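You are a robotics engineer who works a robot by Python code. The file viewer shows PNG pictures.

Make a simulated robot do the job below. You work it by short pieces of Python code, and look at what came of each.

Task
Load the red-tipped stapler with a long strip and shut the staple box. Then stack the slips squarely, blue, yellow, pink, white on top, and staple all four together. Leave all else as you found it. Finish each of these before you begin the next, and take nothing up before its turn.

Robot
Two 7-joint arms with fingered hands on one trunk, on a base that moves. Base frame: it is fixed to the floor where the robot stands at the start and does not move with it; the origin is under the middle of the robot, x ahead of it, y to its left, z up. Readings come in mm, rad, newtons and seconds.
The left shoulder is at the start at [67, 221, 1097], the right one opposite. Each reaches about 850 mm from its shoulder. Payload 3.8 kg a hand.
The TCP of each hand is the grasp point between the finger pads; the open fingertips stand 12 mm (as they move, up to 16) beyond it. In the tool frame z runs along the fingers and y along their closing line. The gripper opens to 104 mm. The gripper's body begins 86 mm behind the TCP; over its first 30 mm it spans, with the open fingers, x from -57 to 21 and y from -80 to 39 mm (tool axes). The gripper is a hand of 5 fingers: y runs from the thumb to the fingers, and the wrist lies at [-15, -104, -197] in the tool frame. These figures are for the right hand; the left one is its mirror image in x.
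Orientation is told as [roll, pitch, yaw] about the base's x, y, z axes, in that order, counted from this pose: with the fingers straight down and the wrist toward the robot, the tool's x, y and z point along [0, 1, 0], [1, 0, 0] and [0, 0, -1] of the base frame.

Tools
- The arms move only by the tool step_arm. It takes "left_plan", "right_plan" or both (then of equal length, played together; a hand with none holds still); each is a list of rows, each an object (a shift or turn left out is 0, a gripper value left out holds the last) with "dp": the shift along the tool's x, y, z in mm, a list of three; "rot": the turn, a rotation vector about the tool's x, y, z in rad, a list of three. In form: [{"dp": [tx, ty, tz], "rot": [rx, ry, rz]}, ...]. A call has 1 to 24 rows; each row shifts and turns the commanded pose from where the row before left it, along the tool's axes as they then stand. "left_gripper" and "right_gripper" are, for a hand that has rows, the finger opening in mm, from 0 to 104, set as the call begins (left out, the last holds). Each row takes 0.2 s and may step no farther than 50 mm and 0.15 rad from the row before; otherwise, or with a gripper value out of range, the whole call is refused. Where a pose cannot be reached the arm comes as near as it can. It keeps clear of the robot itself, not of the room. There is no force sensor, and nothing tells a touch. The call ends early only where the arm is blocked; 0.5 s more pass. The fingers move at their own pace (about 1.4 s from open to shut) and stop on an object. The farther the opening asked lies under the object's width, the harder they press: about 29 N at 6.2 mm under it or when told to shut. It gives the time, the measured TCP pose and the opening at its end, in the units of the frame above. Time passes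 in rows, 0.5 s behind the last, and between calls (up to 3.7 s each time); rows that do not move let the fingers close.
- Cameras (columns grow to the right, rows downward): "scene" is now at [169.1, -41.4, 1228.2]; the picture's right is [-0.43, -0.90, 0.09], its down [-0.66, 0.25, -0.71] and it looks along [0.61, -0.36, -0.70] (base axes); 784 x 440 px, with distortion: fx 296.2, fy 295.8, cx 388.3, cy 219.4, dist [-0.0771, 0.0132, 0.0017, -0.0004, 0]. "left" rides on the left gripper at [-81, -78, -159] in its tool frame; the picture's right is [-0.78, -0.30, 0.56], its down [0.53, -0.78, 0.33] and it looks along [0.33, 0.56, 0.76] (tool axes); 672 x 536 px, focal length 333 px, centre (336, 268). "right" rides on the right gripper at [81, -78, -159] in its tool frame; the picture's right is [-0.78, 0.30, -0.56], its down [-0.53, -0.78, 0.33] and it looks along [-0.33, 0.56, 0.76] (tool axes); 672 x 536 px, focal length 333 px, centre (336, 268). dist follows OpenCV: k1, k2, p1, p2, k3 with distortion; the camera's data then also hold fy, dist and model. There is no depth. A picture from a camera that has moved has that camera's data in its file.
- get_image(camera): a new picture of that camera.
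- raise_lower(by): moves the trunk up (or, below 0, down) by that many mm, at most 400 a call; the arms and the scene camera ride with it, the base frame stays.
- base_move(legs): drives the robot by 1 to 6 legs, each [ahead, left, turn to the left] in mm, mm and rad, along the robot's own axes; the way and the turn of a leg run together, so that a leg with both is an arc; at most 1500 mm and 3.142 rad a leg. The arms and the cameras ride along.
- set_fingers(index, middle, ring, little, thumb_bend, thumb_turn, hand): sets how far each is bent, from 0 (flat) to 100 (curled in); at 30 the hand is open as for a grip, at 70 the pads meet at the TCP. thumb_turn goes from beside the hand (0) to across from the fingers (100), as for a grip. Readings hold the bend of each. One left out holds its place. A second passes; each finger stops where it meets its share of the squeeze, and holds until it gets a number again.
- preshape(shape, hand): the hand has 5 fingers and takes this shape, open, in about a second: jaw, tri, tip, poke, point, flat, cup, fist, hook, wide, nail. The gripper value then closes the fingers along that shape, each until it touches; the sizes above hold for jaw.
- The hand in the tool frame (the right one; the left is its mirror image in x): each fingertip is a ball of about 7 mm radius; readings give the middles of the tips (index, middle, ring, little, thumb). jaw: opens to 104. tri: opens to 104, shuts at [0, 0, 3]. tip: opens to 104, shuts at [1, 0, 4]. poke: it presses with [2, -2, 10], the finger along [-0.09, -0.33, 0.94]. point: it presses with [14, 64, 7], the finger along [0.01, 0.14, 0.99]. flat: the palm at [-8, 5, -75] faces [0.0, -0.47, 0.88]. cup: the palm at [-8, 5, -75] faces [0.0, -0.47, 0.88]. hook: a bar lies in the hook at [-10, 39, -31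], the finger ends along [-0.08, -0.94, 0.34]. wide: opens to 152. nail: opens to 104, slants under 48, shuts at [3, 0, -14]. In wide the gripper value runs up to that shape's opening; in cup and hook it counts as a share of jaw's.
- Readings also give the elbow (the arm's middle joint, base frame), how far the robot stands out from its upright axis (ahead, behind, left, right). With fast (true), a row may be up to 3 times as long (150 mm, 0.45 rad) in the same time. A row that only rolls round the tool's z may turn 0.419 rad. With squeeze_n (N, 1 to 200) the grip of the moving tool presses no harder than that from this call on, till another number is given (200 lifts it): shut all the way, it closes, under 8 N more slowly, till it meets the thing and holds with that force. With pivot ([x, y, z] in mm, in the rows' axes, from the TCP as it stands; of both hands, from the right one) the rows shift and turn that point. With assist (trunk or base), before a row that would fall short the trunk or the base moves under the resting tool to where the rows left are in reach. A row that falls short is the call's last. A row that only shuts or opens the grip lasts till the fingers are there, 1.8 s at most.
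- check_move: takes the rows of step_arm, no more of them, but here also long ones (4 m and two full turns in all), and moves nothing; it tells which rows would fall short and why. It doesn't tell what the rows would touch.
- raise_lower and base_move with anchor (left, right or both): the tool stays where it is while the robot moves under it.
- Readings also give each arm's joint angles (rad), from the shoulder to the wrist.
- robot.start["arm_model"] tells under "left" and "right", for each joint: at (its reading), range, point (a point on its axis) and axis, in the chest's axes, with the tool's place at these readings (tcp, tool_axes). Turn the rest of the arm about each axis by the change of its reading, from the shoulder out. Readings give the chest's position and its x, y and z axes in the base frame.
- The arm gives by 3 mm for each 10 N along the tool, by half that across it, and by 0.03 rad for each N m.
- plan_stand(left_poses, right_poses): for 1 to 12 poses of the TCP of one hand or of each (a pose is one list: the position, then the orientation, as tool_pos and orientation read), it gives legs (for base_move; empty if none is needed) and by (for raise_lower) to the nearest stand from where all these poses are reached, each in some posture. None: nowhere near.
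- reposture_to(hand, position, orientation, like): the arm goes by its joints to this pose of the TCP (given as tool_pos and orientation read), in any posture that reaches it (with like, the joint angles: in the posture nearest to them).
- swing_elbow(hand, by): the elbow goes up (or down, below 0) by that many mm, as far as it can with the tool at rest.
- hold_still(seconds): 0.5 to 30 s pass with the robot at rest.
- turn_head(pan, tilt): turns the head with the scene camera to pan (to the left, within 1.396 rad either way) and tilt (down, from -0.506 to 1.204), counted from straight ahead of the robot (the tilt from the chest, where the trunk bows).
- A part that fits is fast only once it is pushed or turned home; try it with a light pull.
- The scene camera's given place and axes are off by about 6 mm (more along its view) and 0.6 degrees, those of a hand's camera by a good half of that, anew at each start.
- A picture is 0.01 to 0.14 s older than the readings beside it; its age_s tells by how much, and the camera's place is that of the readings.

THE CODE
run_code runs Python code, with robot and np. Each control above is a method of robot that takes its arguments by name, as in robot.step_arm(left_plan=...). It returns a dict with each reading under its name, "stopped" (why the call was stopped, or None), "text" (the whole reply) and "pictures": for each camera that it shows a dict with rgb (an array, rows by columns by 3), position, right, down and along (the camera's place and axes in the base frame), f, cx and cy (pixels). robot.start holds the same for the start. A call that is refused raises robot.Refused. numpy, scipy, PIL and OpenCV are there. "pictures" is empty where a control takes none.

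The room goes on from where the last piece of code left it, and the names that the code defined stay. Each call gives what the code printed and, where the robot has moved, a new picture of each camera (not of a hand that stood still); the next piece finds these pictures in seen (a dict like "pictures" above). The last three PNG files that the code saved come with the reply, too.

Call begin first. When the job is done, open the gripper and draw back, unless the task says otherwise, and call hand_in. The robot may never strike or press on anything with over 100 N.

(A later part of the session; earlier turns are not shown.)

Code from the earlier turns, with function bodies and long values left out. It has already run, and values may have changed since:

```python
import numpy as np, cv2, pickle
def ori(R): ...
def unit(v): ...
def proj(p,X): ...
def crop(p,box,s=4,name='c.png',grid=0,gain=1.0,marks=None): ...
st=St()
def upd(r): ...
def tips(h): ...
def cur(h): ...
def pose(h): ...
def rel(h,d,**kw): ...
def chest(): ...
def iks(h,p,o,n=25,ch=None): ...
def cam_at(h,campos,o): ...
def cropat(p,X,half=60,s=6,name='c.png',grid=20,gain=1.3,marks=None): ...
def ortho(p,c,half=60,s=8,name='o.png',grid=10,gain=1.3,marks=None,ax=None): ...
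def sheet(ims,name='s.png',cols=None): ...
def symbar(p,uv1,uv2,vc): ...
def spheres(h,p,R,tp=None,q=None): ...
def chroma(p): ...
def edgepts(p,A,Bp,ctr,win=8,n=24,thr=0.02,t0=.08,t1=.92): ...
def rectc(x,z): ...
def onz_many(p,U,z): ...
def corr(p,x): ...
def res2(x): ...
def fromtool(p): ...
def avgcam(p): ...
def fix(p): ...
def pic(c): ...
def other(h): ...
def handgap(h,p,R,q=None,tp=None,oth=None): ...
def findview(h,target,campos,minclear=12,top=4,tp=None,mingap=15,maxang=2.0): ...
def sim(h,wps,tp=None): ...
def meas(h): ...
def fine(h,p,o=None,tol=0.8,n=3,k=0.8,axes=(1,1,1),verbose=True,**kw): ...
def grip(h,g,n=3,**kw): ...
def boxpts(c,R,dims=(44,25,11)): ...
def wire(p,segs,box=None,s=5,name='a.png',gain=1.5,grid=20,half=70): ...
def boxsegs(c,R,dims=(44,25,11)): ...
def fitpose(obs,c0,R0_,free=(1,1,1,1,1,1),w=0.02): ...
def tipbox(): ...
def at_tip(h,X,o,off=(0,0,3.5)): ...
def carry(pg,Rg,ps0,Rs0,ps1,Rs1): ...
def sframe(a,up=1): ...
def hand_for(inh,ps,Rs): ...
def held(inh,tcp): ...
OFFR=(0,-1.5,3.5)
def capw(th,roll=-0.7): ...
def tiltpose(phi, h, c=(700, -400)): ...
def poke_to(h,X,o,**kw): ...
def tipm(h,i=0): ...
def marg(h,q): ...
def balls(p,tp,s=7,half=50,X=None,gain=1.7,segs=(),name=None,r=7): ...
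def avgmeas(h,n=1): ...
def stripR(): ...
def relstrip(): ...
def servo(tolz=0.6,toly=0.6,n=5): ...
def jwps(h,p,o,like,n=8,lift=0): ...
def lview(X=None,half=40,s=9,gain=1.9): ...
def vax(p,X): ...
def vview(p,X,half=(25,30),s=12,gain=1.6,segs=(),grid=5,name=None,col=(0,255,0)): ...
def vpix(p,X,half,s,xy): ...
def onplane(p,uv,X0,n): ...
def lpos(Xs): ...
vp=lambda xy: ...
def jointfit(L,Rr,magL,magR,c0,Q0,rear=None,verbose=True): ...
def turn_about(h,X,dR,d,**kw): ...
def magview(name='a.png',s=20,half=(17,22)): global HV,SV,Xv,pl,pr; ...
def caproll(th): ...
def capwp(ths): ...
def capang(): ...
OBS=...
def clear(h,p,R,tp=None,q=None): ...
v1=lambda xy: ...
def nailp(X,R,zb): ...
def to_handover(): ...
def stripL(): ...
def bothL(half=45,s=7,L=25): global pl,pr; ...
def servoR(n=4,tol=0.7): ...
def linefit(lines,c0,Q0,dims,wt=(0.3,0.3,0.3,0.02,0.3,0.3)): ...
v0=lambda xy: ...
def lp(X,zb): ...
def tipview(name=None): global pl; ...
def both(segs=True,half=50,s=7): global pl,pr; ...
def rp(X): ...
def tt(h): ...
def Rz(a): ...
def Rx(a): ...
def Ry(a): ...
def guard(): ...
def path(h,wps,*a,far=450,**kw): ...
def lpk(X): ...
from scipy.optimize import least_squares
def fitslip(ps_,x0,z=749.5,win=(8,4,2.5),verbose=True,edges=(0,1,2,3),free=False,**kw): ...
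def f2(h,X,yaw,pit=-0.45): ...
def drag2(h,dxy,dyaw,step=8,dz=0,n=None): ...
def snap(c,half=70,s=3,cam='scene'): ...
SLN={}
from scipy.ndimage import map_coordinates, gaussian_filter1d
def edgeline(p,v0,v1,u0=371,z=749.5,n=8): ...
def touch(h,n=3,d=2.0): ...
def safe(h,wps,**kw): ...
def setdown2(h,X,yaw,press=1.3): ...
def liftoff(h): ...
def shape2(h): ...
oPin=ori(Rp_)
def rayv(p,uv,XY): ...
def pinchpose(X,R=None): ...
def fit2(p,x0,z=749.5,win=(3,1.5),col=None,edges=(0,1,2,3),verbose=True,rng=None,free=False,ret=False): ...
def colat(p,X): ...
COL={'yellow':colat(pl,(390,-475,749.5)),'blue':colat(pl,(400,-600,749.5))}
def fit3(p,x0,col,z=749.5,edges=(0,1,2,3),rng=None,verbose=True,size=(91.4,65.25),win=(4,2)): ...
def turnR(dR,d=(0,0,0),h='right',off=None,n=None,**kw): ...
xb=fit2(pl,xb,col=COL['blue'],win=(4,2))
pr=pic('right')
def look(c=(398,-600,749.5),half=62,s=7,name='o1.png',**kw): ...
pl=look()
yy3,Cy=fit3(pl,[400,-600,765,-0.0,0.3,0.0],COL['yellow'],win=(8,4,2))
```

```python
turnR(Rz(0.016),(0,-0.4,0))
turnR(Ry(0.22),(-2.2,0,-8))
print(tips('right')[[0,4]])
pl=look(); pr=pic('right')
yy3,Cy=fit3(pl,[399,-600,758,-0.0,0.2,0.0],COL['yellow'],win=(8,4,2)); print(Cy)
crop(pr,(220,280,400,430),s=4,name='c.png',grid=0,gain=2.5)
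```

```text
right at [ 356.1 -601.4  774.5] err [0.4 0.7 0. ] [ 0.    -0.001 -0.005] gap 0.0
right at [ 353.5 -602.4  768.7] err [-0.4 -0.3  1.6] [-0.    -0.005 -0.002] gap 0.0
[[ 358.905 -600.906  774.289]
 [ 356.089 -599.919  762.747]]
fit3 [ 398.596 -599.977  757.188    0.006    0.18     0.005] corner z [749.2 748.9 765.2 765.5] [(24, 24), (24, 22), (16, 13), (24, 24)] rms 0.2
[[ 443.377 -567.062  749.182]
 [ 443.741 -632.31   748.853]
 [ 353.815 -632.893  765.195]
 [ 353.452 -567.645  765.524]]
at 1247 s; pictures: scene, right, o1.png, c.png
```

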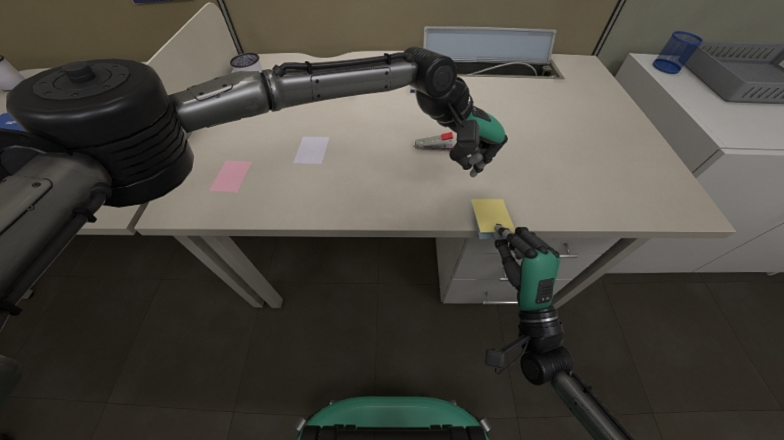

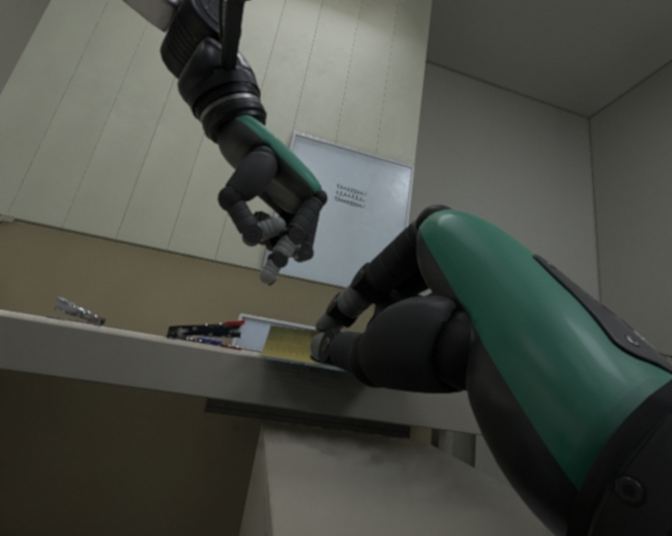

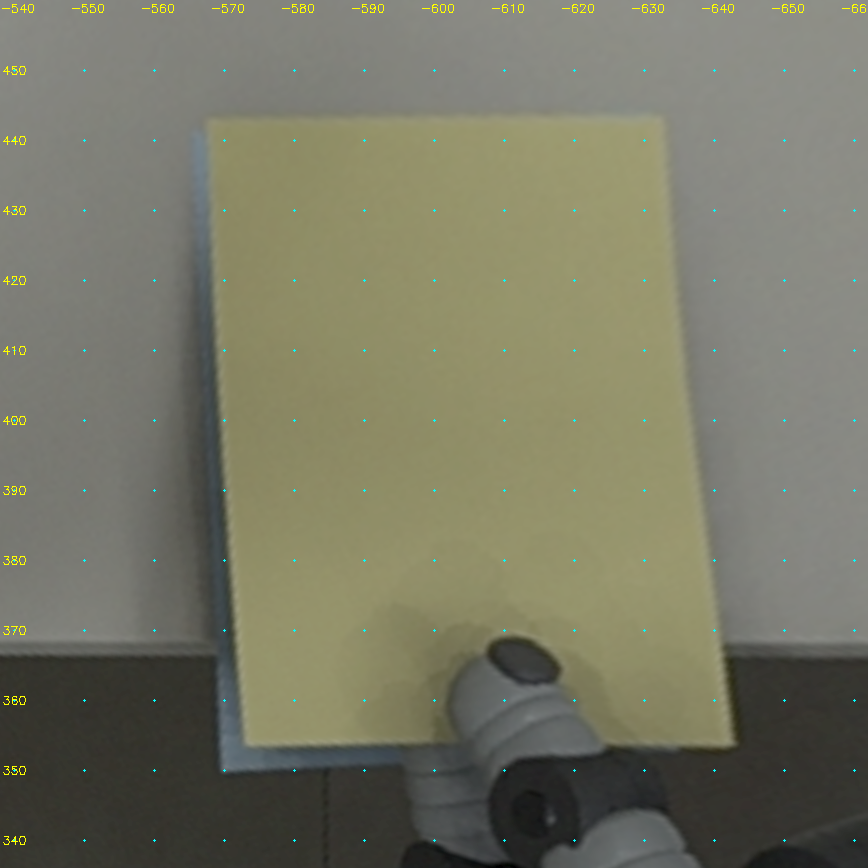

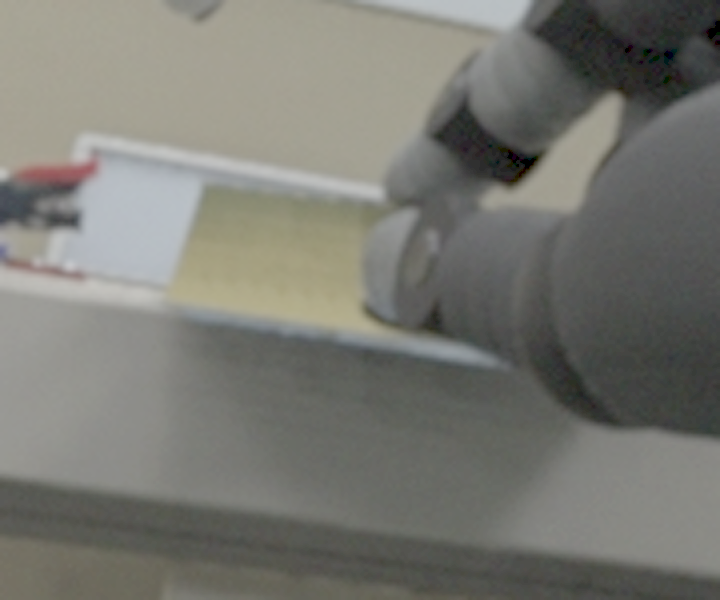

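```python
def outer(p,x0,z=749.5,win=3.0,edges=(2,3),rng=None,verbose=True):
    """outermost outline of what lies on the plane, searching from outside in"""
    im=p['rgb'].astype(float); x=np.array(list(x0[:3])+[91.4,65.25],float)
    for wn in (win,1.5):
        C=rectc(x,z); E=[];P=[]
        for e in edges:
            A_,B_=C[e],C[(e+1)%4]; d=unit(B_-A_); n_=unit((A_+B_)/2-np.r_[x[:2],z]); ss=np.arange(-wn-1,wn+1,0.1)
            t0_,t1_=(rng or {}).get(e,(0.04,0.96))
            for t in np.linspace(t0_,t1_,20):
                pr_=0
                for da in (-0.8,0,0.8):
                    uv=np.array(proj(p,A_+t*(B_-A_)+da*d+ss[:,None]*n_)).reshape(-1,2)
                    pr_=pr_+np.stack([map_coordinates(im[:,:,c],[uv[:,1],uv[:,0]],order=1) for c in range(3)],1)/3
                dd=np.linalg.norm(gaussian_filter1d(pr_,4,axis=0,order=1,mode='nearest'),axis=1); dd[:8]=0; dd[-8:]=0
                pk=[i for i in range(1,len(dd)-1) if dd[i]>=dd[i-1] and dd[i]>dd[i+1] and dd[i]>max(0.7,0.25*dd.max())]
                if pk: E.append(e); P.append((A_+t*(B_-A_)+ss[pk[-1]]*n_)[:2])
        E=np.array(E,int);P=np.array(P)
        def res(y):
            C=rectc(np.r_[y,x[3:]],z)[:,:2]; A_=C[E]; d=C[(E+1)%4]-A_; d/=np.linalg.norm(d,axis=1)[:,None]
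            return np.r_[(P-A_)[:,0]*d[:,1]-(P-A_)[:,1]*d[:,0],0.01*(y[:2]-x[:2])]
        x[:3]=least_squares(res,x[:3],loss='cauchy',f_scale=0.25).x
    r_=res(x[:3])[:-2]
    if verbose: print('outer',x[:3].round(3),[(int((E==e).sum()),int(((E==e)&(np.abs(r_)<0.4)).sum())) for e in edges])
    return x
RNG={2:(0.62,0.97),3:(0.03,0.8)}
xb=outer(pl,[397.1,-600.2,0.044],rng=RNG)
def about(ang,Xc,d=(0,0,0)):
    pc,Rc=cur('right'); X_=pc+Rc@OFFR; dX=Rz(ang)@(X_-np.r_[Xc[:2],X_[2]])+np.r_[Xc[:2],X_[2]]-X_
    turnR(Rz(ang),dX+np.array(d))
about(0.038,(398,-600),(-1.0,0,0))
pl=look(); xb=outer(pl,xb,rng=RNG)
yy3,Cy=fit3(pl,[397.6,-600,757,0.04,0.18,0.0],COL['yellow'],win=(4,2)); print(Cy)
```

```text
outer [ 397.333 -599.021    0.067] [(20, 20), (20, 6)]
right at [ 353.  -604.5  766.7] err [ 0.  -0.7 -0.4] [-0.     0.003 -0.003] gap 0.0
outer [ 397.064 -597.861    0.1  ] [(20, 15), (20, 16)]
fit3 [ 397.642 -600.436  757.293    0.044    0.179    0.007] corner z [749.4 748.9 765.2 765.7] [(24, 24), (24, 23), (16, 15), (24, 23)] rms 0.21
[[ 441.169 -565.862  749.364]
 [ 443.964 -631.05   748.935]
 [ 354.114 -635.011  765.221]
 [ 351.319 -569.822  765.651]]
at 1247 s; pictures: scene, o1.png
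```

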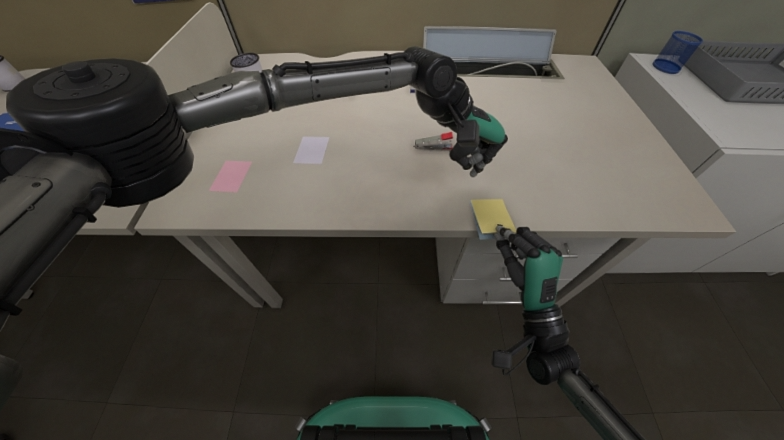

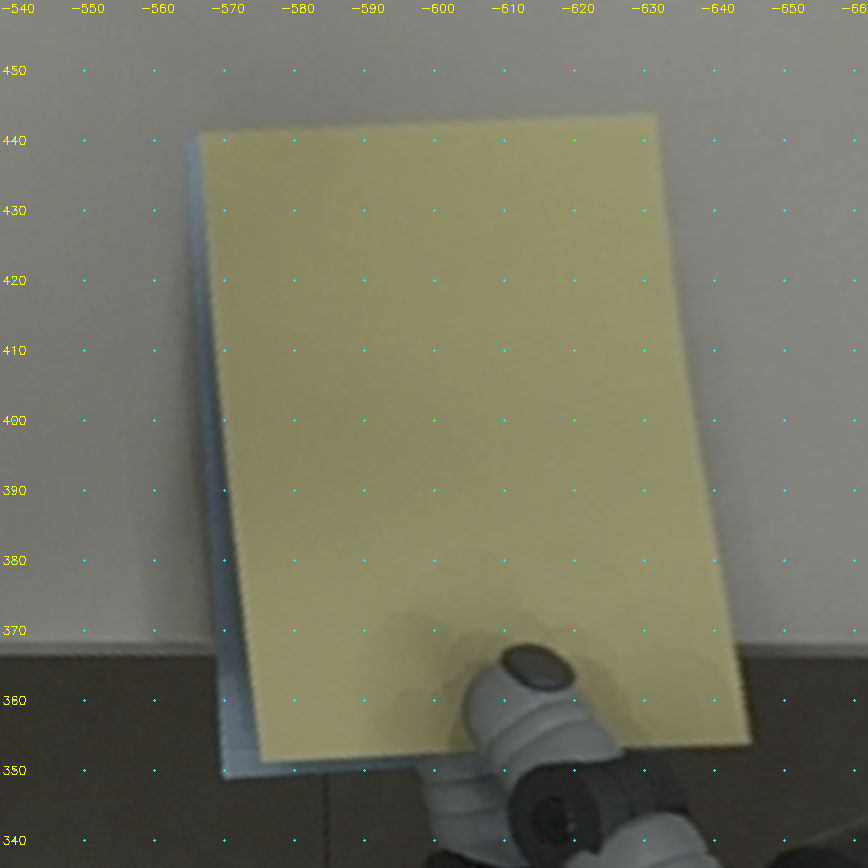

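```python
def outer(p,x0,z=749.5,win=3.0,edges=(2,3),rng=None,verbose=True,ret=False):
    im=p['rgb'].astype(float); x=np.array(list(x0[:3])+[91.4,65.25],float)
    for wn in (win,1.5):
        C=rectc(x,z); E=[];P=[]
        for e in edges:
            A_,B_=C[e],C[(e+1)%4]; d=unit(B_-A_); n_=unit((A_+B_)/2-np.r_[x[:2],z]); ss=np.arange(-wn-1,wn+1,0.1)
            t0_,t1_=(rng or {}).get(e,(0.04,0.96))
            for t in np.linspace(t0_,t1_,24):
                X_=A_+t*(B_-A_); pr_=0
                if 364<X_[0]<372: continue
                for da in (-1.2,-0.4,0.4,1.2):
                    uv=np.array(proj(p,X_+da*d+ss[:,None]*n_)).reshape(-1,2)
                    pr_=pr_+np.stack([map_coordinates(im[:,:,c],[uv[:,1],uv[:,0]],order=1) for c in range(3)],1)/4
                sig=pr_ if X_[0]<364 else 300*pr_/pr_.sum(1)[:,None]
                dd=np.linalg.norm(gaussian_filter1d(sig,4,axis=0,order=1,mode='nearest'),axis=1); dd[:8]=0; dd[-8:]=0
                pk=[i for i in range(1,len(dd)-1) if dd[i]>=dd[i-1] and dd[i]>dd[i+1] and dd[i]>max(0.3,0.25*dd.max())]
                if pk: E.append(e); P.append((X_+ss[pk[-1]]*n_)[:2])
        E=np.array(E,int);P=np.array(P)
        def res(y):
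            C=rectc(np.r_[y,x[3:]],z)[:,:2]; A_=C[E]; d=C[(E+1)%4]-A_; d/=np.linalg.norm(d,axis=1)[:,None]
            return np.r_[(P-A_)[:,0]*d[:,1]-(P-A_)[:,1]*d[:,0],0.01*(y[:2]-x[:2])]
        x[:3]=least_squares(res,x[:3],loss='cauchy',f_scale=0.25).x
    r_=res(x[:3])[:-2]
    if verbose: print('outer',x[:3].round(3),[(int((E==e).sum()),int(((E==e)&(np.abs(r_)<0.4)).sum())) for e in edges])
    return (x,E,P,r_) if ret else x
RNG={2:(0.62,0.97),3:(0.03,0.95)}
xb=outer(pl,[396.4,-599.6,0.06],rng=RNG)
def relstate(p,xl,y3,col):
    xl=outer(p,xl,rng=RNG); y3,Cy=fit3(p,y3,col,win=(4,2),verbose=False)
    Cl=rectc(xl,749.5); far=(Cy[0]+Cy[1])/2-(Cl[0]+Cl[1])/2; near=(Cy[2]+Cy[3])/2-(Cl[2]+Cl[3])/2
    Rl_=Rz(-xl[2]); print('top',y3.round(3),'| far',(Rl_@far).round(1),'near',(Rl_@near).round(1),'dyaw',round(y3[3]-xl[2],3))
    return xl,y3
xb,yy3=relstate(pl,xb,yy3,COL['yellow'])
about(0.026,(352,-602),(-1.2,0,0))
pl=look(); xb,yy3=relstate(pl,xb,yy3,COL['yellow'])
```

```text
outer [ 396.441 -599.569    0.062] [(24, 24), (22, 22)]
outer [ 396.433 -599.572    0.062] [(24, 24), (22, 22)]
top [ 397.633 -600.403  757.359    0.044    0.18     0.007] | far [ 0.4 -1.7 -0.3] near [ 1.9 -0.1 16. ] dyaw -0.018
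right at [ 351.4 -604.8  766.8] err [-0.4 -1.1 -0.3] [ 0.     0.002 -0.002] gap 0.0
outer [ 396.643 -599.014    0.081] [(24, 19), (22, 22)]
top [ 396.484 -599.938  757.487    0.073    0.176    0.011] | far [-0.9 -1.3 -0. ] near [ 0.5 -0.6 16. ] dyaw -0.008
at 1248 s; pictures: scene, o1.png
```

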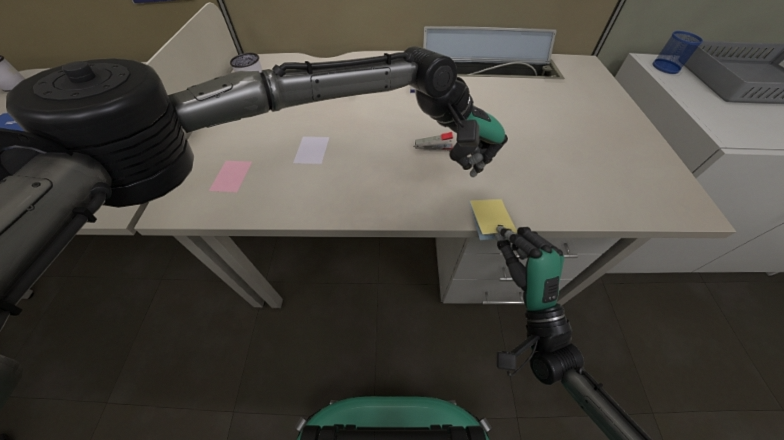

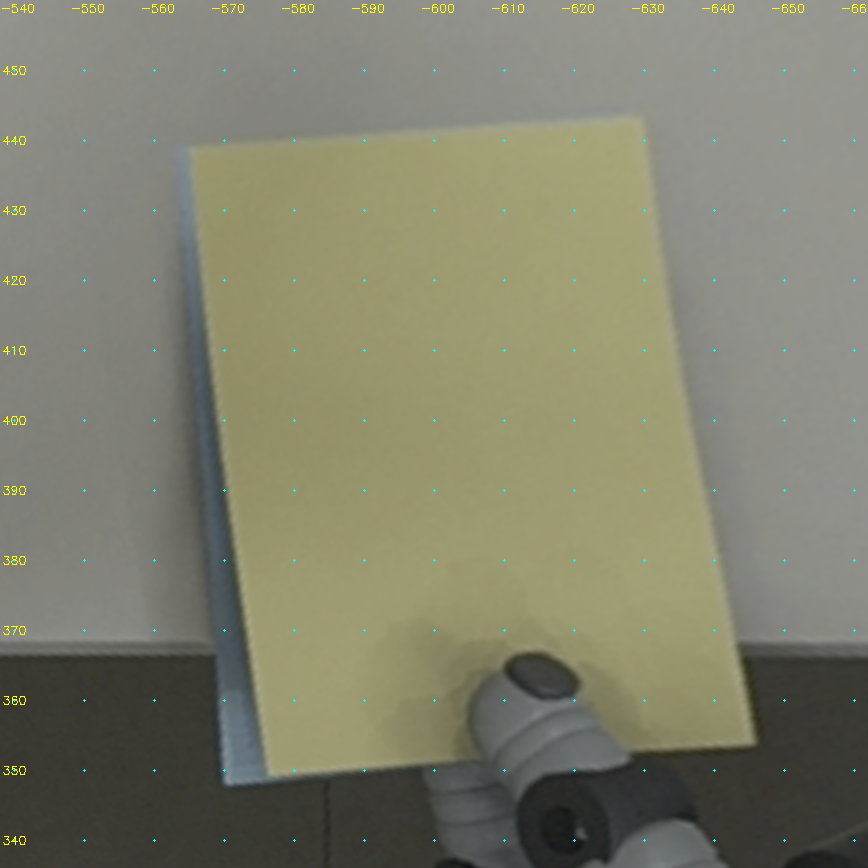

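```python
about(0.004,(352,-602),(3.5,0.9,0))
about(0.004,(352,-602),(-2.7,0.3,0))
pl=look(); xb,yy3=relstate(pl,xb,yy3,COL['yellow'])
```

```text
right at [ 355.9 -603.2  766.3] err [ 0.6 -0.3 -0.8] [-0.     0.003  0.003] gap 0.0
right at [ 352.6 -602.8  767.7] err [ 0.  -0.3  0.6] [ 0.001  0.003 -0.002] gap 0.0
outer [ 395.703 -598.193    0.1  ] [(24, 24), (21, 18)]
top [ 397.626 -597.081  757.626    0.079    0.185    0.007] | far [ 1.2 -0.  -0.3] near [ 2.8  1.8 16.5] dyaw -0.02
at 1249 s; pictures: scene, o1.png
```

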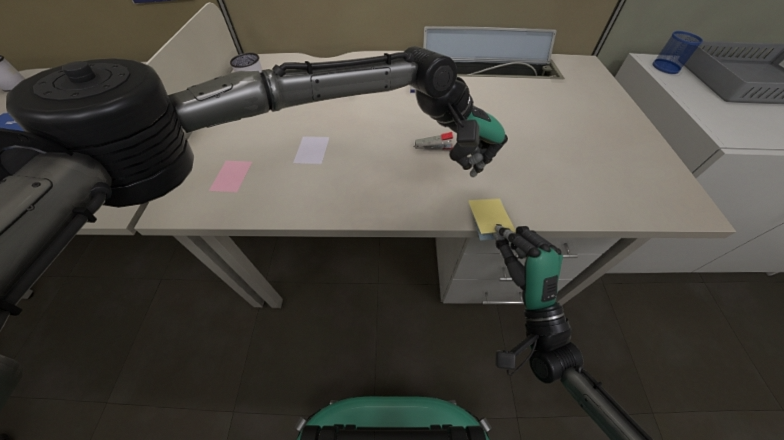

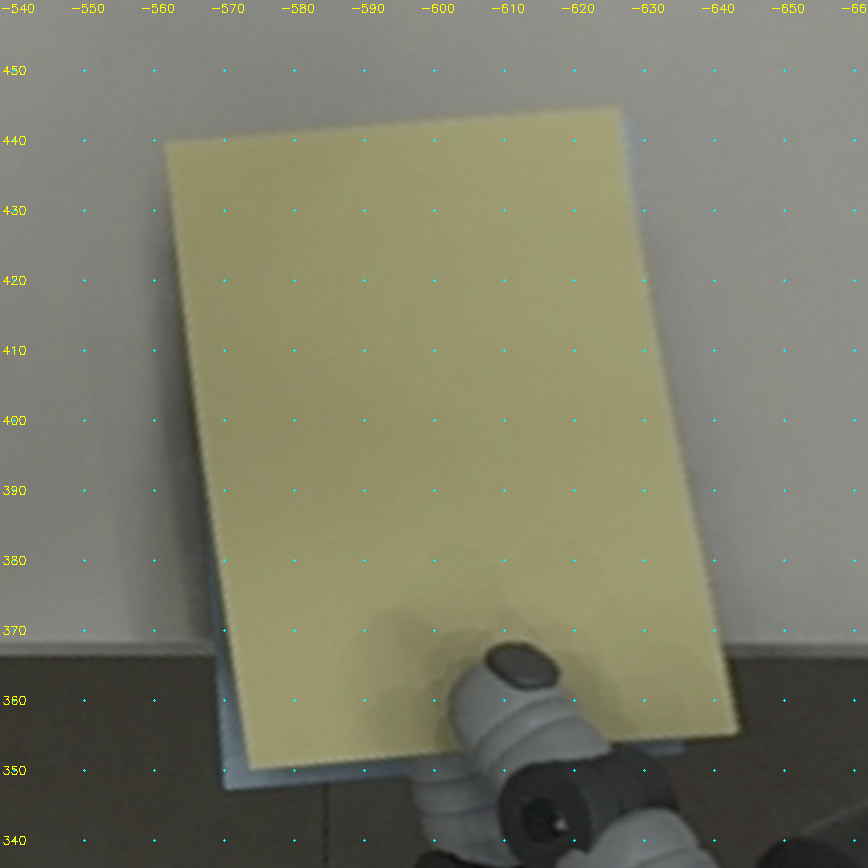

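```python
def chrom(c): c=np.array(c,float); return c/c.sum()
def outer(p,x0,z=749.5,win=3.0,edges=(0,1,2,3),rng=None,verbose=True,ret=False,col=None,top=None):
    im=p['rgb'].astype(float); x=np.array(list(x0[:3])+[91.4,65.25],float)
    for wn in (win,1.5):
        C=rectc(x,z); E=[];P=[]
        for e in edges:
            A_,B_=C[e],C[(e+1)%4]; d=unit(B_-A_); n_=unit((A_+B_)/2-np.r_[x[:2],z]); ss=np.arange(-wn-2,wn+1,0.1)
            t0_,t1_=(rng or {}).get(e,(0.03,0.97))
            for t in np.linspace(t0_,t1_,36):
                X_=A_+t*(B_-A_); pr_=0
                if 364<X_[0]<372: continue
                for da in (-0.9,-0.3,0.3,0.9):
                    uv=np.array(proj(p,X_+da*d+ss[:,None]*n_)).reshape(-1,2)
                    pr_=pr_+np.stack([map_coordinates(im[:,:,c],[uv[:,1],uv[:,0]],order=1) for c in range(3)],1)/4
                sig=pr_ if X_[0]<364 else 300*pr_/pr_.sum(1)[:,None]
                dd=np.linalg.norm(gaussian_filter1d(sig,4,axis=0,order=1,mode='nearest'),axis=1); dd[:14]=0; dd[-8:]=0
                pk=[i for i in range(1,len(dd)-1) if dd[i]>=dd[i-1] and dd[i]>dd[i+1] and dd[i]>max(0.3,0.25*dd.max())]
                if not pk: continue
                ci=chrom(pr_[pk[-1]-9])
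                if col is not None:
                    dcol=np.linalg.norm(ci-chrom(col))
                    if dcol>0.6*np.linalg.norm(chrom(col)-1/3)+0.005 or dcol>np.linalg.norm(ci-chrom(top)): continue
                E.append(e); P.append((X_+ss[pk[-1]]*n_)[:2])
        E=np.array(E,int);P=np.array(P)
        if len(E)<5: print('outer: few points'); return x
        x_=x.copy()
        def res(y):
            C=rectc(np.r_[y,x[3:]],z)[:,:2]; A_=C[E]; d=C[(E+1)%4]-A_; d/=np.linalg.norm(d,axis=1)[:,None]
            return np.r_[(P-A_)[:,0]*d[:,1]-(P-A_)[:,1]*d[:,0],0.02*(y[:2]-x_[:2])]
        x[:3]=least_squares(res,x[:3],loss='cauchy',f_scale=0.25).x
    r_=res(x[:3])[:-2]
    if verbose: print('outer',x[:3].round(3),[(int((E==e).sum()),int(((E==e)&(np.abs(r_)<0.4)).sum())) for e in edges])
    return (x,E,P,r_) if ret else x
def relstate(p,xl,y3,top,low):
    xl=outer(p,xl,col=COL[low],top=COL[top]); y3,Cy=fit3(p,y3,COL[top],win=(4,2),verbose=False)
    Cl=rectc(xl,749.5); far=(Cy[0]+Cy[1])/2-(Cl[0]+Cl[1])/2; near=(Cy[2]+Cy[3])/2-(Cl[2]+Cl[3])/2
    Rl_=Rz(-xl[2]); far=Rl_@far; near=Rl_@near; print('top',y3.round(3),'| far',far.round(1),'near',near.round(1),'dyaw',round(y3[3]-xl[2],3))
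    return xl,y3,far,near
xb,yy3,far,near=relstate(pl,[395.5,-599,0.08],yy3,'yellow','blue')
for it in range(4):
    dyaw=yy3[3]-xb[2]
    if abs(far[0])<0.6 and abs(far[1])<0.6 and abs(near[1])<0.6: break
    d_=Rz(xb[2])@np.array([-far[0]*0.8,-near[1]*0.8,0])
    about(-0.8*dyaw,cur('right')[0],d_)
    pl=pic('left'); xb,yy3,far,near=relstate(pl,xb,yy3,'yellow','blue')
pl=look()
```

```text
outer [ 395.366 -599.03     0.078] [(0, 0), (0, 0), (17, 17), (6, 6)]
top [ 397.628 -597.098  757.598    0.079    0.184    0.007] | far [ 1.6  1.8 -0.3] near [ 3.2  1.7 16.5] dyaw 0.001
right at [ 350.3 -603.8  767.4] err [-1.1  0.2  0.3] [-0.001  0.002  0.   ] gap 0.0
outer [ 395.249 -598.879    0.08 ] [(0, 0), (0, 0), (2, 2), (12, 12)]
top [ 395.644 -598.152  757.671    0.082    0.178    0.012] | far [-0.3  0.8  0.1] near [ 1.2  0.6 16.3] dyaw 0.002
right at [ 350.3 -604.3  765.8] err [-1.3  0.2 -1.3] [-0.001  0.002  0.002] gap 0.0
outer [ 395.433 -599.168    0.075] [(0, 0), (0, 0), (2, 2), (18, 18)]
top [ 395.875 -599.058  757.673    0.081    0.178    0.014] | far [-0.3  0.4  0.1] near [ 1.2 -0.2 16.2] dyaw 0.006
at 1250 s; pictures: scene, o1.png
```

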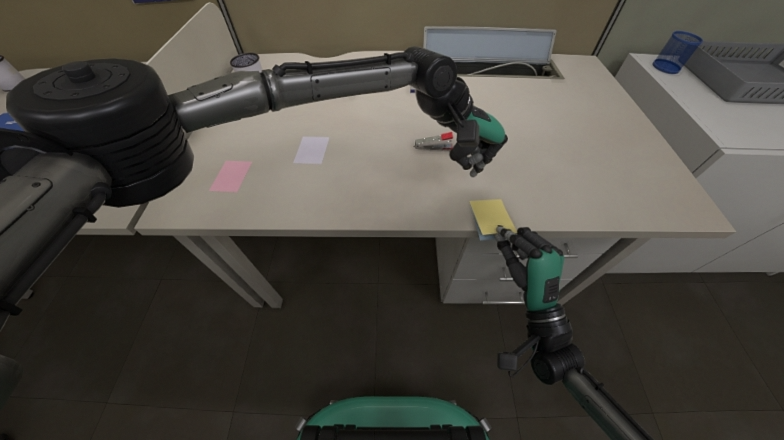

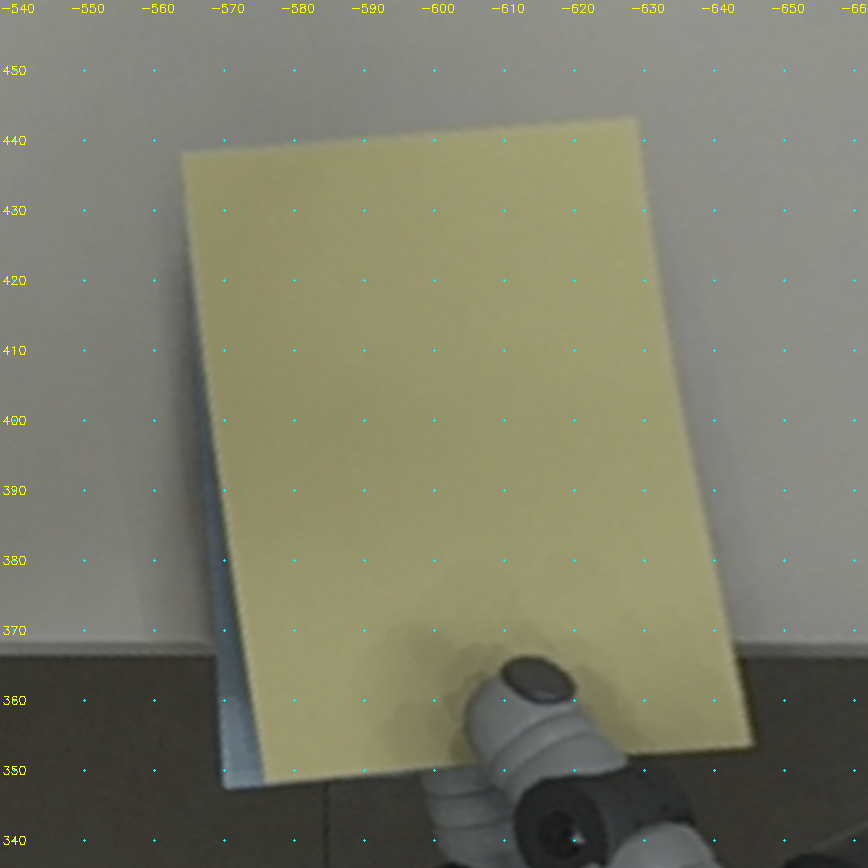

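```python
shape2('left')
yP=-1.3
Xpin=np.array([420,-597.5])
print(sim('left',[f2('left',[Xpin[0],Xpin[1],800],yP),f2('left',[Xpin[0],Xpin[1],757],yP)]))
pl=pic('left'); 
safe('left',[f2('left',[Xpin[0],Xpin[1],790],yP)],minc=5)
fine('left',*f2('left',[Xpin[0],Xpin[1],766],yP),tol=0.8,n=2)
print(tips('left')[[0,1,4]])
pl=look()
```

```text
left gap 59.4 idx [-6.3, 37.2, 3.7] thumb [-0.2, -37.8, 2.8] pos [ 454.4 -559.7  817.8]
[55.0, 55.0, 100.0, 94.0, 34.0, 3.0] [[-6.1, 27.0, 4.6], [10.9, 26.7, 4.0], [23.8, -8.3, -63.5], [29.1, -16.3, -56.0], [-107.9, -28.3, -79.2]]
(0.1, -3.4, 38.7, array([ 1.34,  0.34, -1.63,  1.44,  1.71, -0.27, -0.59]))
left at [ 410.5 -574.3  783.9] err [-0.7 -1.   1.9] [ 0.004 -0.002  0.002] gap 127.7
left fine [ 411.9 -573.1  758.3] err [0.7 0.2 0.3] [0.002 0.001 0.002] it 1 cmd [ 411.8 -571.7  757.3]
[[ 413.824 -600.861  766.529]
 [ 430.037 -594.965  766.983]
 [ 292.718 -545.196  818.283]]
at 1260 s; pictures: scene, left, o1.png
```

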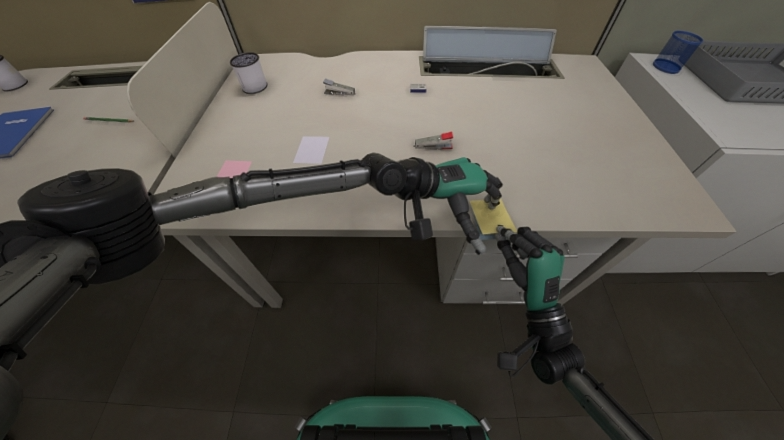

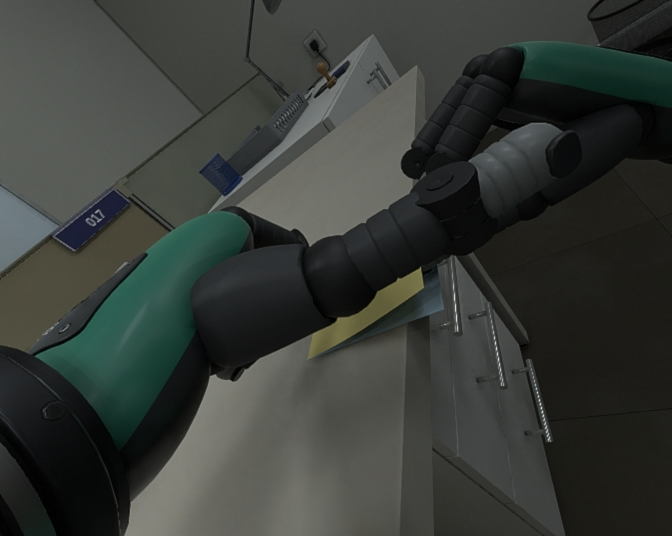

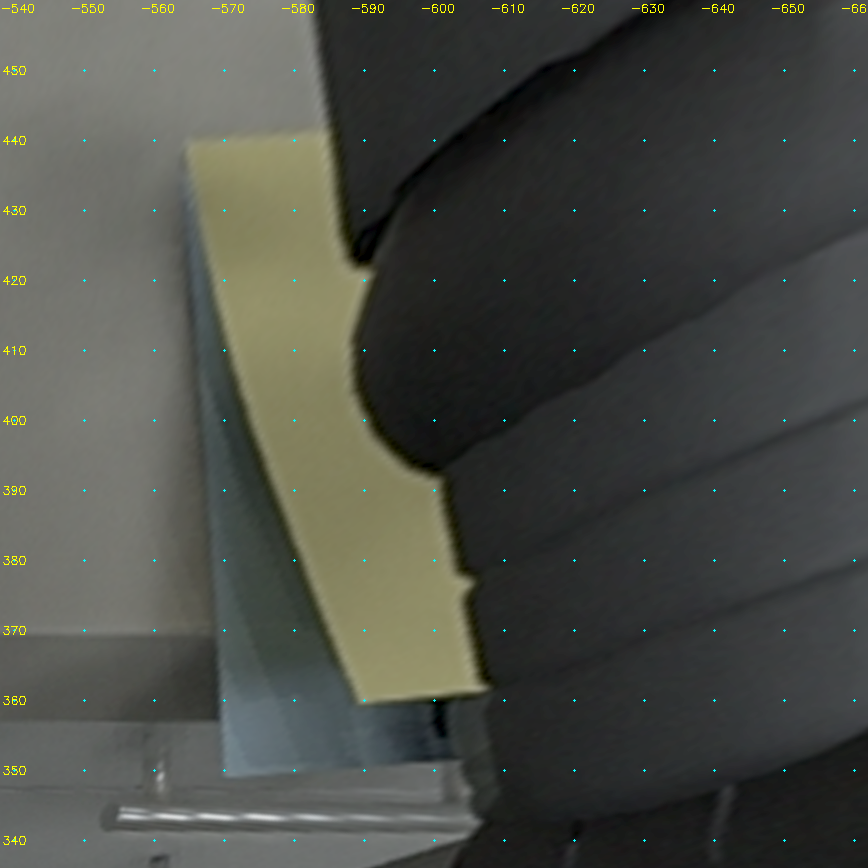

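```python
e0=pose('left')[0][2]-cur('left')[0][2]; zb=tips('left')[:2,2].mean()
rel('left',[0,0,-(zb-759)],step=2); print(tips('left')[:2].round(1).tolist())
rel('left',[0,0,-2.2],step=1.1); print(tips('left')[:2].round(1).tolist())
rel('left',[0,0,-1.6],step=0.8); print(tips('left')[:2].round(1).tolist(), st.r['left_bend'][:2])
pl=look()
```

```text
left at [ 411.5 -573.   750.9] err [-0.2 -1.3  1.3] [ 0.004 -0.001 -0.   ] gap 127.7
[[412.7, -600.0, 758.4], [428.9, -594.1, 758.9]]
left at [ 411.2 -573.1  749.6] err [-0.6 -1.4  2.2] [ 0.001 -0.003  0.002] gap 127.7
[[412.4, -600.1, 757.2], [428.2, -595.5, 758.0]]
left at [ 411.  -573.   749.3] err [-0.8 -1.2  3.5] [-0.004 -0.005  0.001] gap 127.7
[[412.2, -599.9, 757.0], [428.0, -595.4, 757.8]] [55.0, 55.0]
at 1263 s; pictures: scene, left, o1.png
```

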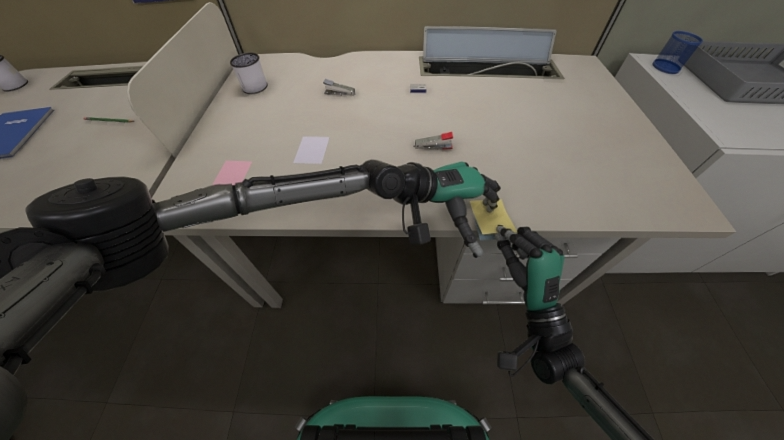

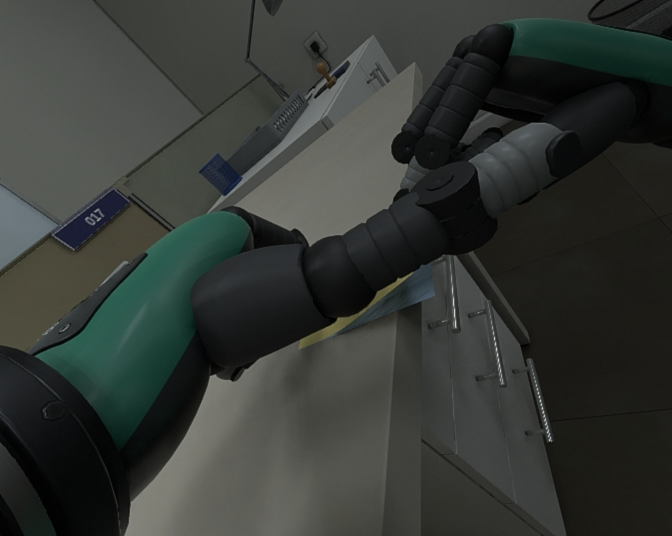

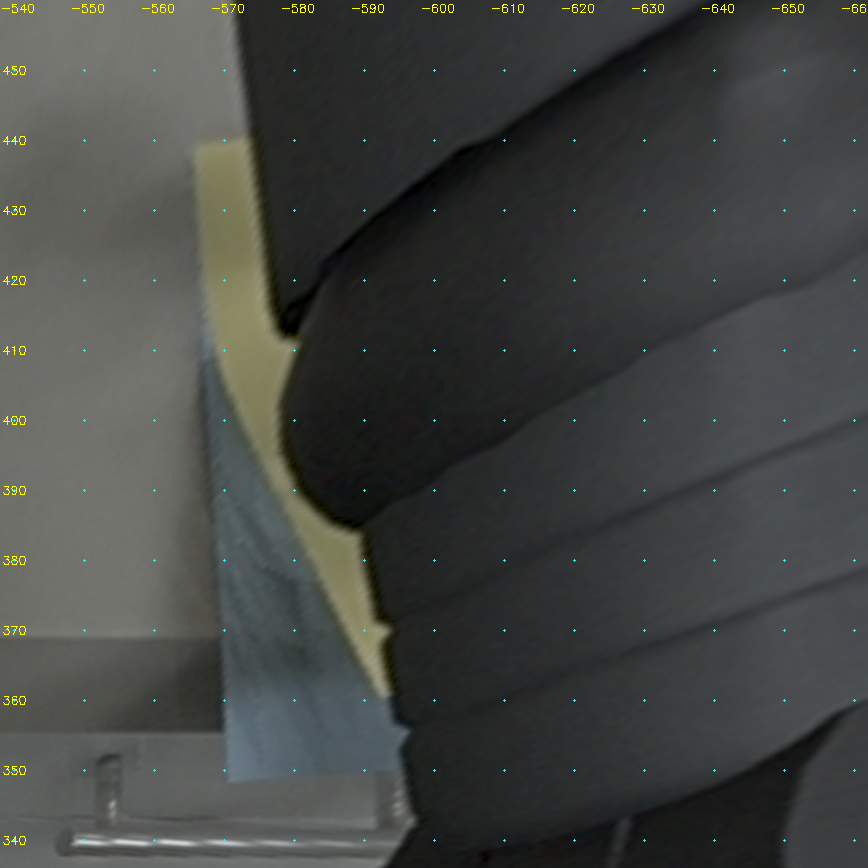

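```python
grip('right',6,n=3)
rel('right',[-24,-3,0],step=4)
pa=look(name='o2.png')
liftoff('left')
rel('left',[0,0,30],step=15)
VIEW2=f2('left',[470,-640,850],-1.3,pit=-0.1)
print(sim('left',[VIEW2]))
safe('left',[VIEW2]); pl=look(); print(pl['position'])
```

```text
right gap 5.6 idx [1.4, 10.9, 3.9] thumb [0.3, -11.4, 3.4] pos [ 351.4 -605.   767.1]
right at [ 327.9 -606.4  768.3] err [0.2 1.1 1.2] [-0.001  0.002  0.001] gap 5.6
left at [ 411.8 -572.1  764.4] err [ 0.  -0.4  2.1] [-0.    -0.003  0.   ] gap 127.7
left at [ 412.8 -572.2  794.1] err [ 1.  -0.5  1.8] [-0.    -0.003  0.   ] gap 127.7
(0.1, 49.8, 76.1, array([ 1.7 , -0.  , -1.64,  1.06,  1.78, -0.75, -0.35]))
left at [ 462.3 -615.6  853.7] err [ 1.4 -0.9  2.4] [-0.001 -0.    -0.003] gap 127.7
[ 357.746 -545.839 1005.271]
at 1271 s; pictures: scene, right, left, o2.png, o1.png
```

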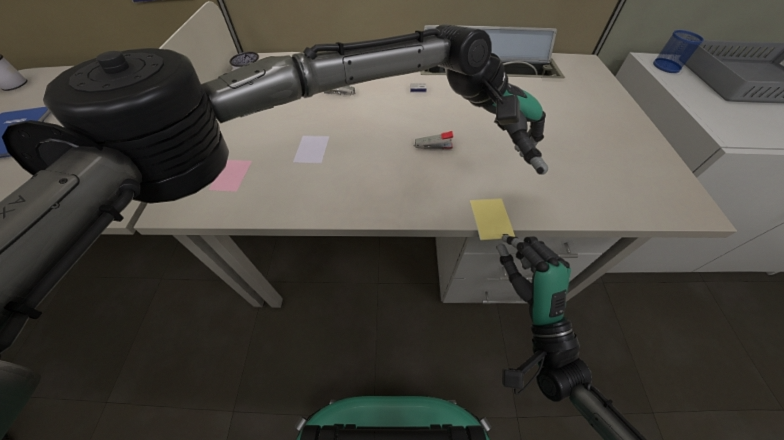

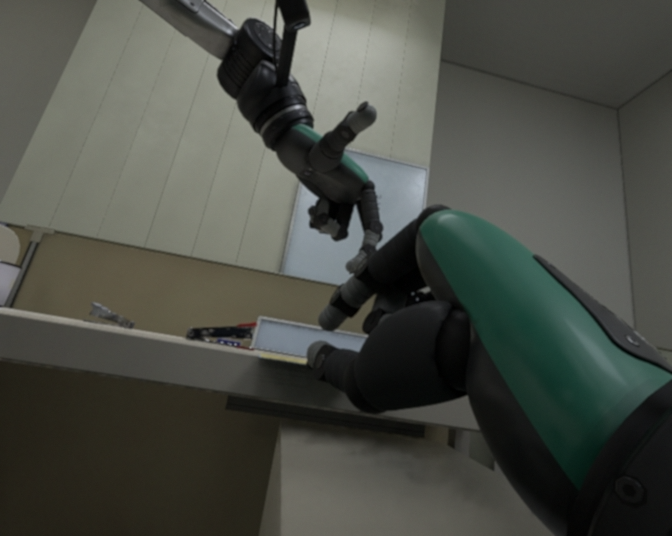

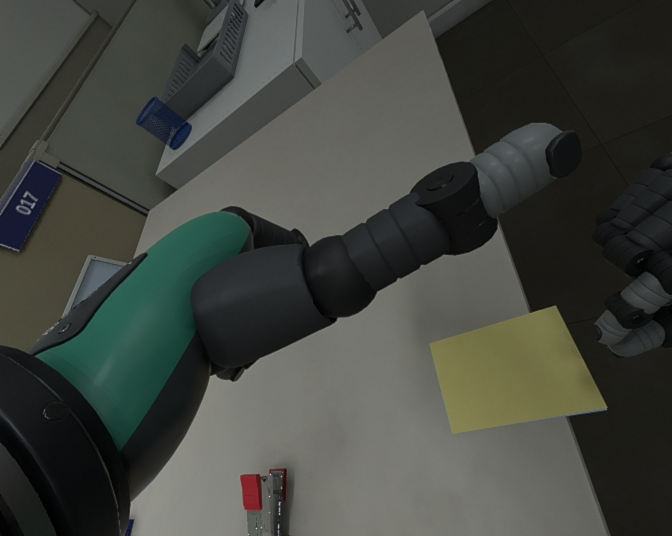

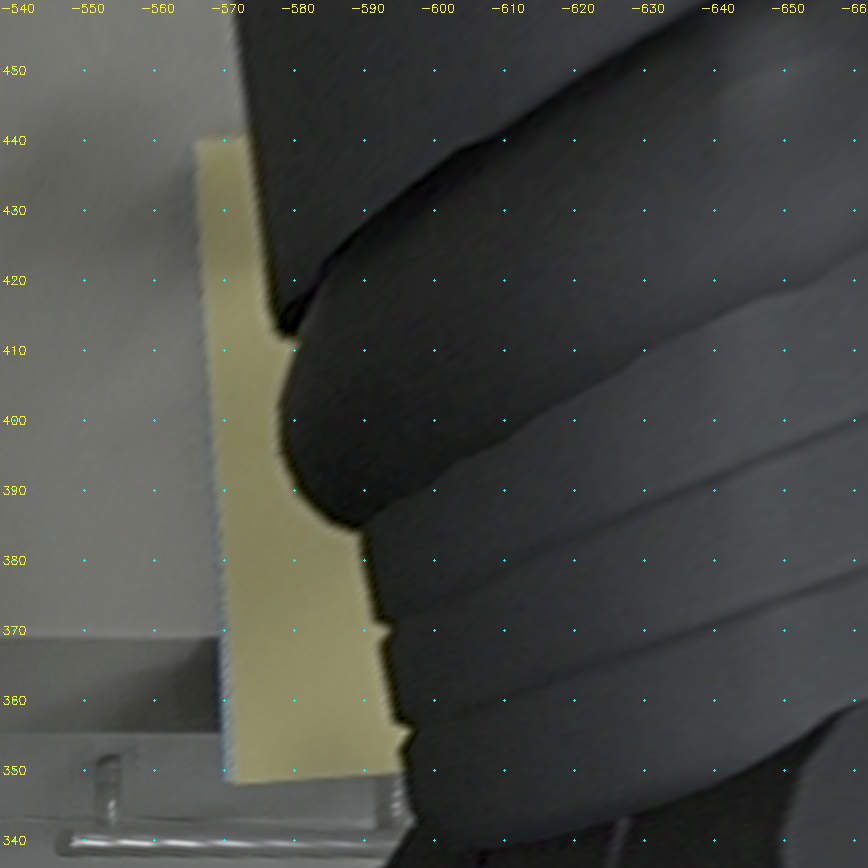

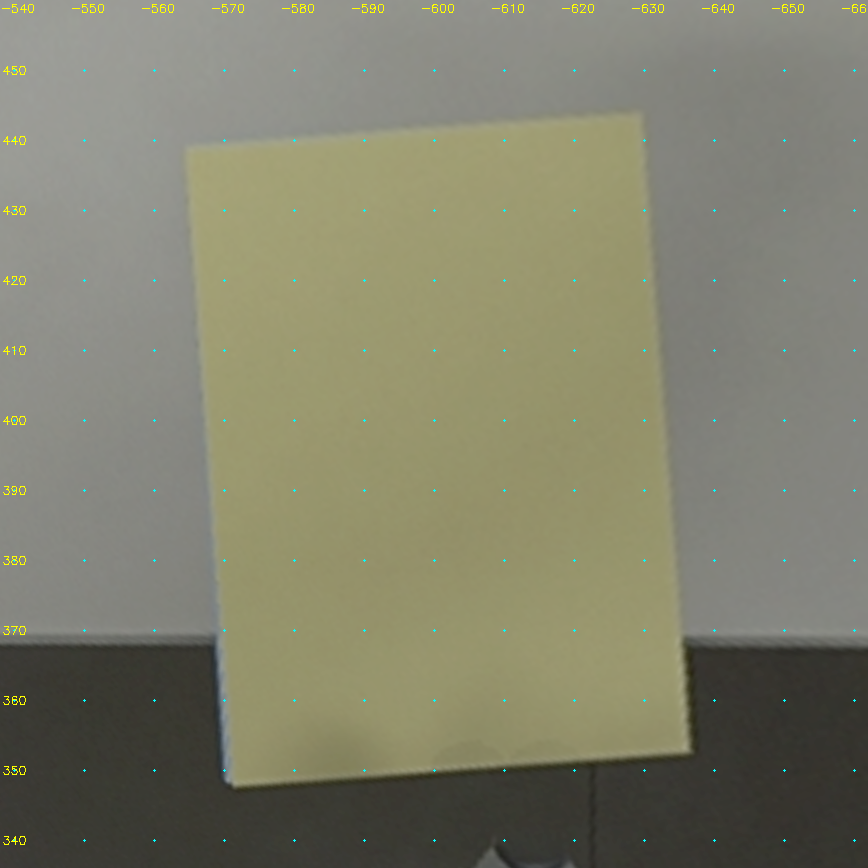

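```python
xs=fit2(pl,[395.7,-600.3,0.073],col=COL['yellow'])
OBS.pop('yel',None); OBS['blue']=((346,-638,748),(446,-563,751))
WAIT=(np.array([290,-730,760.]),oPin)
safe('right',[(np.array([300,-620,765.]),ori(cur('right')[1])),WAIT],minc=5)
psn=pic('scene'); xp=fitslip(psn,SLN['pink'],win=(4,2))
safe('left',[f2('left',[470,-430,870],-0.6,pit=-0.3),f2('left',[480,-200,850],-0.1),f2('left',[xp[0]+14,xp[1],800],xp[2])])
upd(robot.set_fingers(index=55,middle=55,hand='left')); print(st.r['left_bend'])
setdown2('left',[xp[0]+14,xp[1]],xp[2],press=2.0)
drag2('left',[-62,-10],0.06,step=10)
pl=pic('left'); psn=pic('scene')
```

```text
fit2 [ 395.841 -600.501    0.078] [(24, 24, -0.38), (24, 24, -0.17), (24, 24, -0.22), (24, 16, -0.46)]
right at [ 290.1 -730.7  758.2] err [ 0.1 -0.7 -1.8] [0.003 0.002 0.   ] gap 5.6
fit [511.777 -57.339  -0.078  91.2    65.   ] n/edge [(24, 23, -0.08), (24, 24, -0.07), (24, 24, -0.02), (0, 0, None)]
left at [501.4 -58.  793.2] err [ 1.4 -0.7  1.2] [-0.006  0.003 -0.008] gap 127.7
[55.0, 55.0, 100.0, 94.0, 34.0, 3.0]
left at [502.5 -57.7 772.9] err [ 2.5 -0.4  0.9] [-0.004  0.002 -0.007] gap 127.7
left at [501.6 -58.1 754. ] err [ 1.9 -1.9  1.8] [-0.004  0.002 -0.006] gap 127.7
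left at [500.8 -57.5 750.1] err [ 1.8 -1.9  3.9] [-0.002 -0.003 -0.008] gap 127.7
[[526.4, -65.8, 757.8], [527.3, -48.9, 757.5]] [55.0, 55.0]
left at [438.7 -68.5 749.1] err [ 1.7 -1.4  2.9] [ 0.003 -0.007 -0.002] gap 128.2
[[464.9, -75.2, 756.9], [468.2, -58.0, 758.4]] [54.0, 52.0]
at 1282 s; pictures: scene, right, left
```

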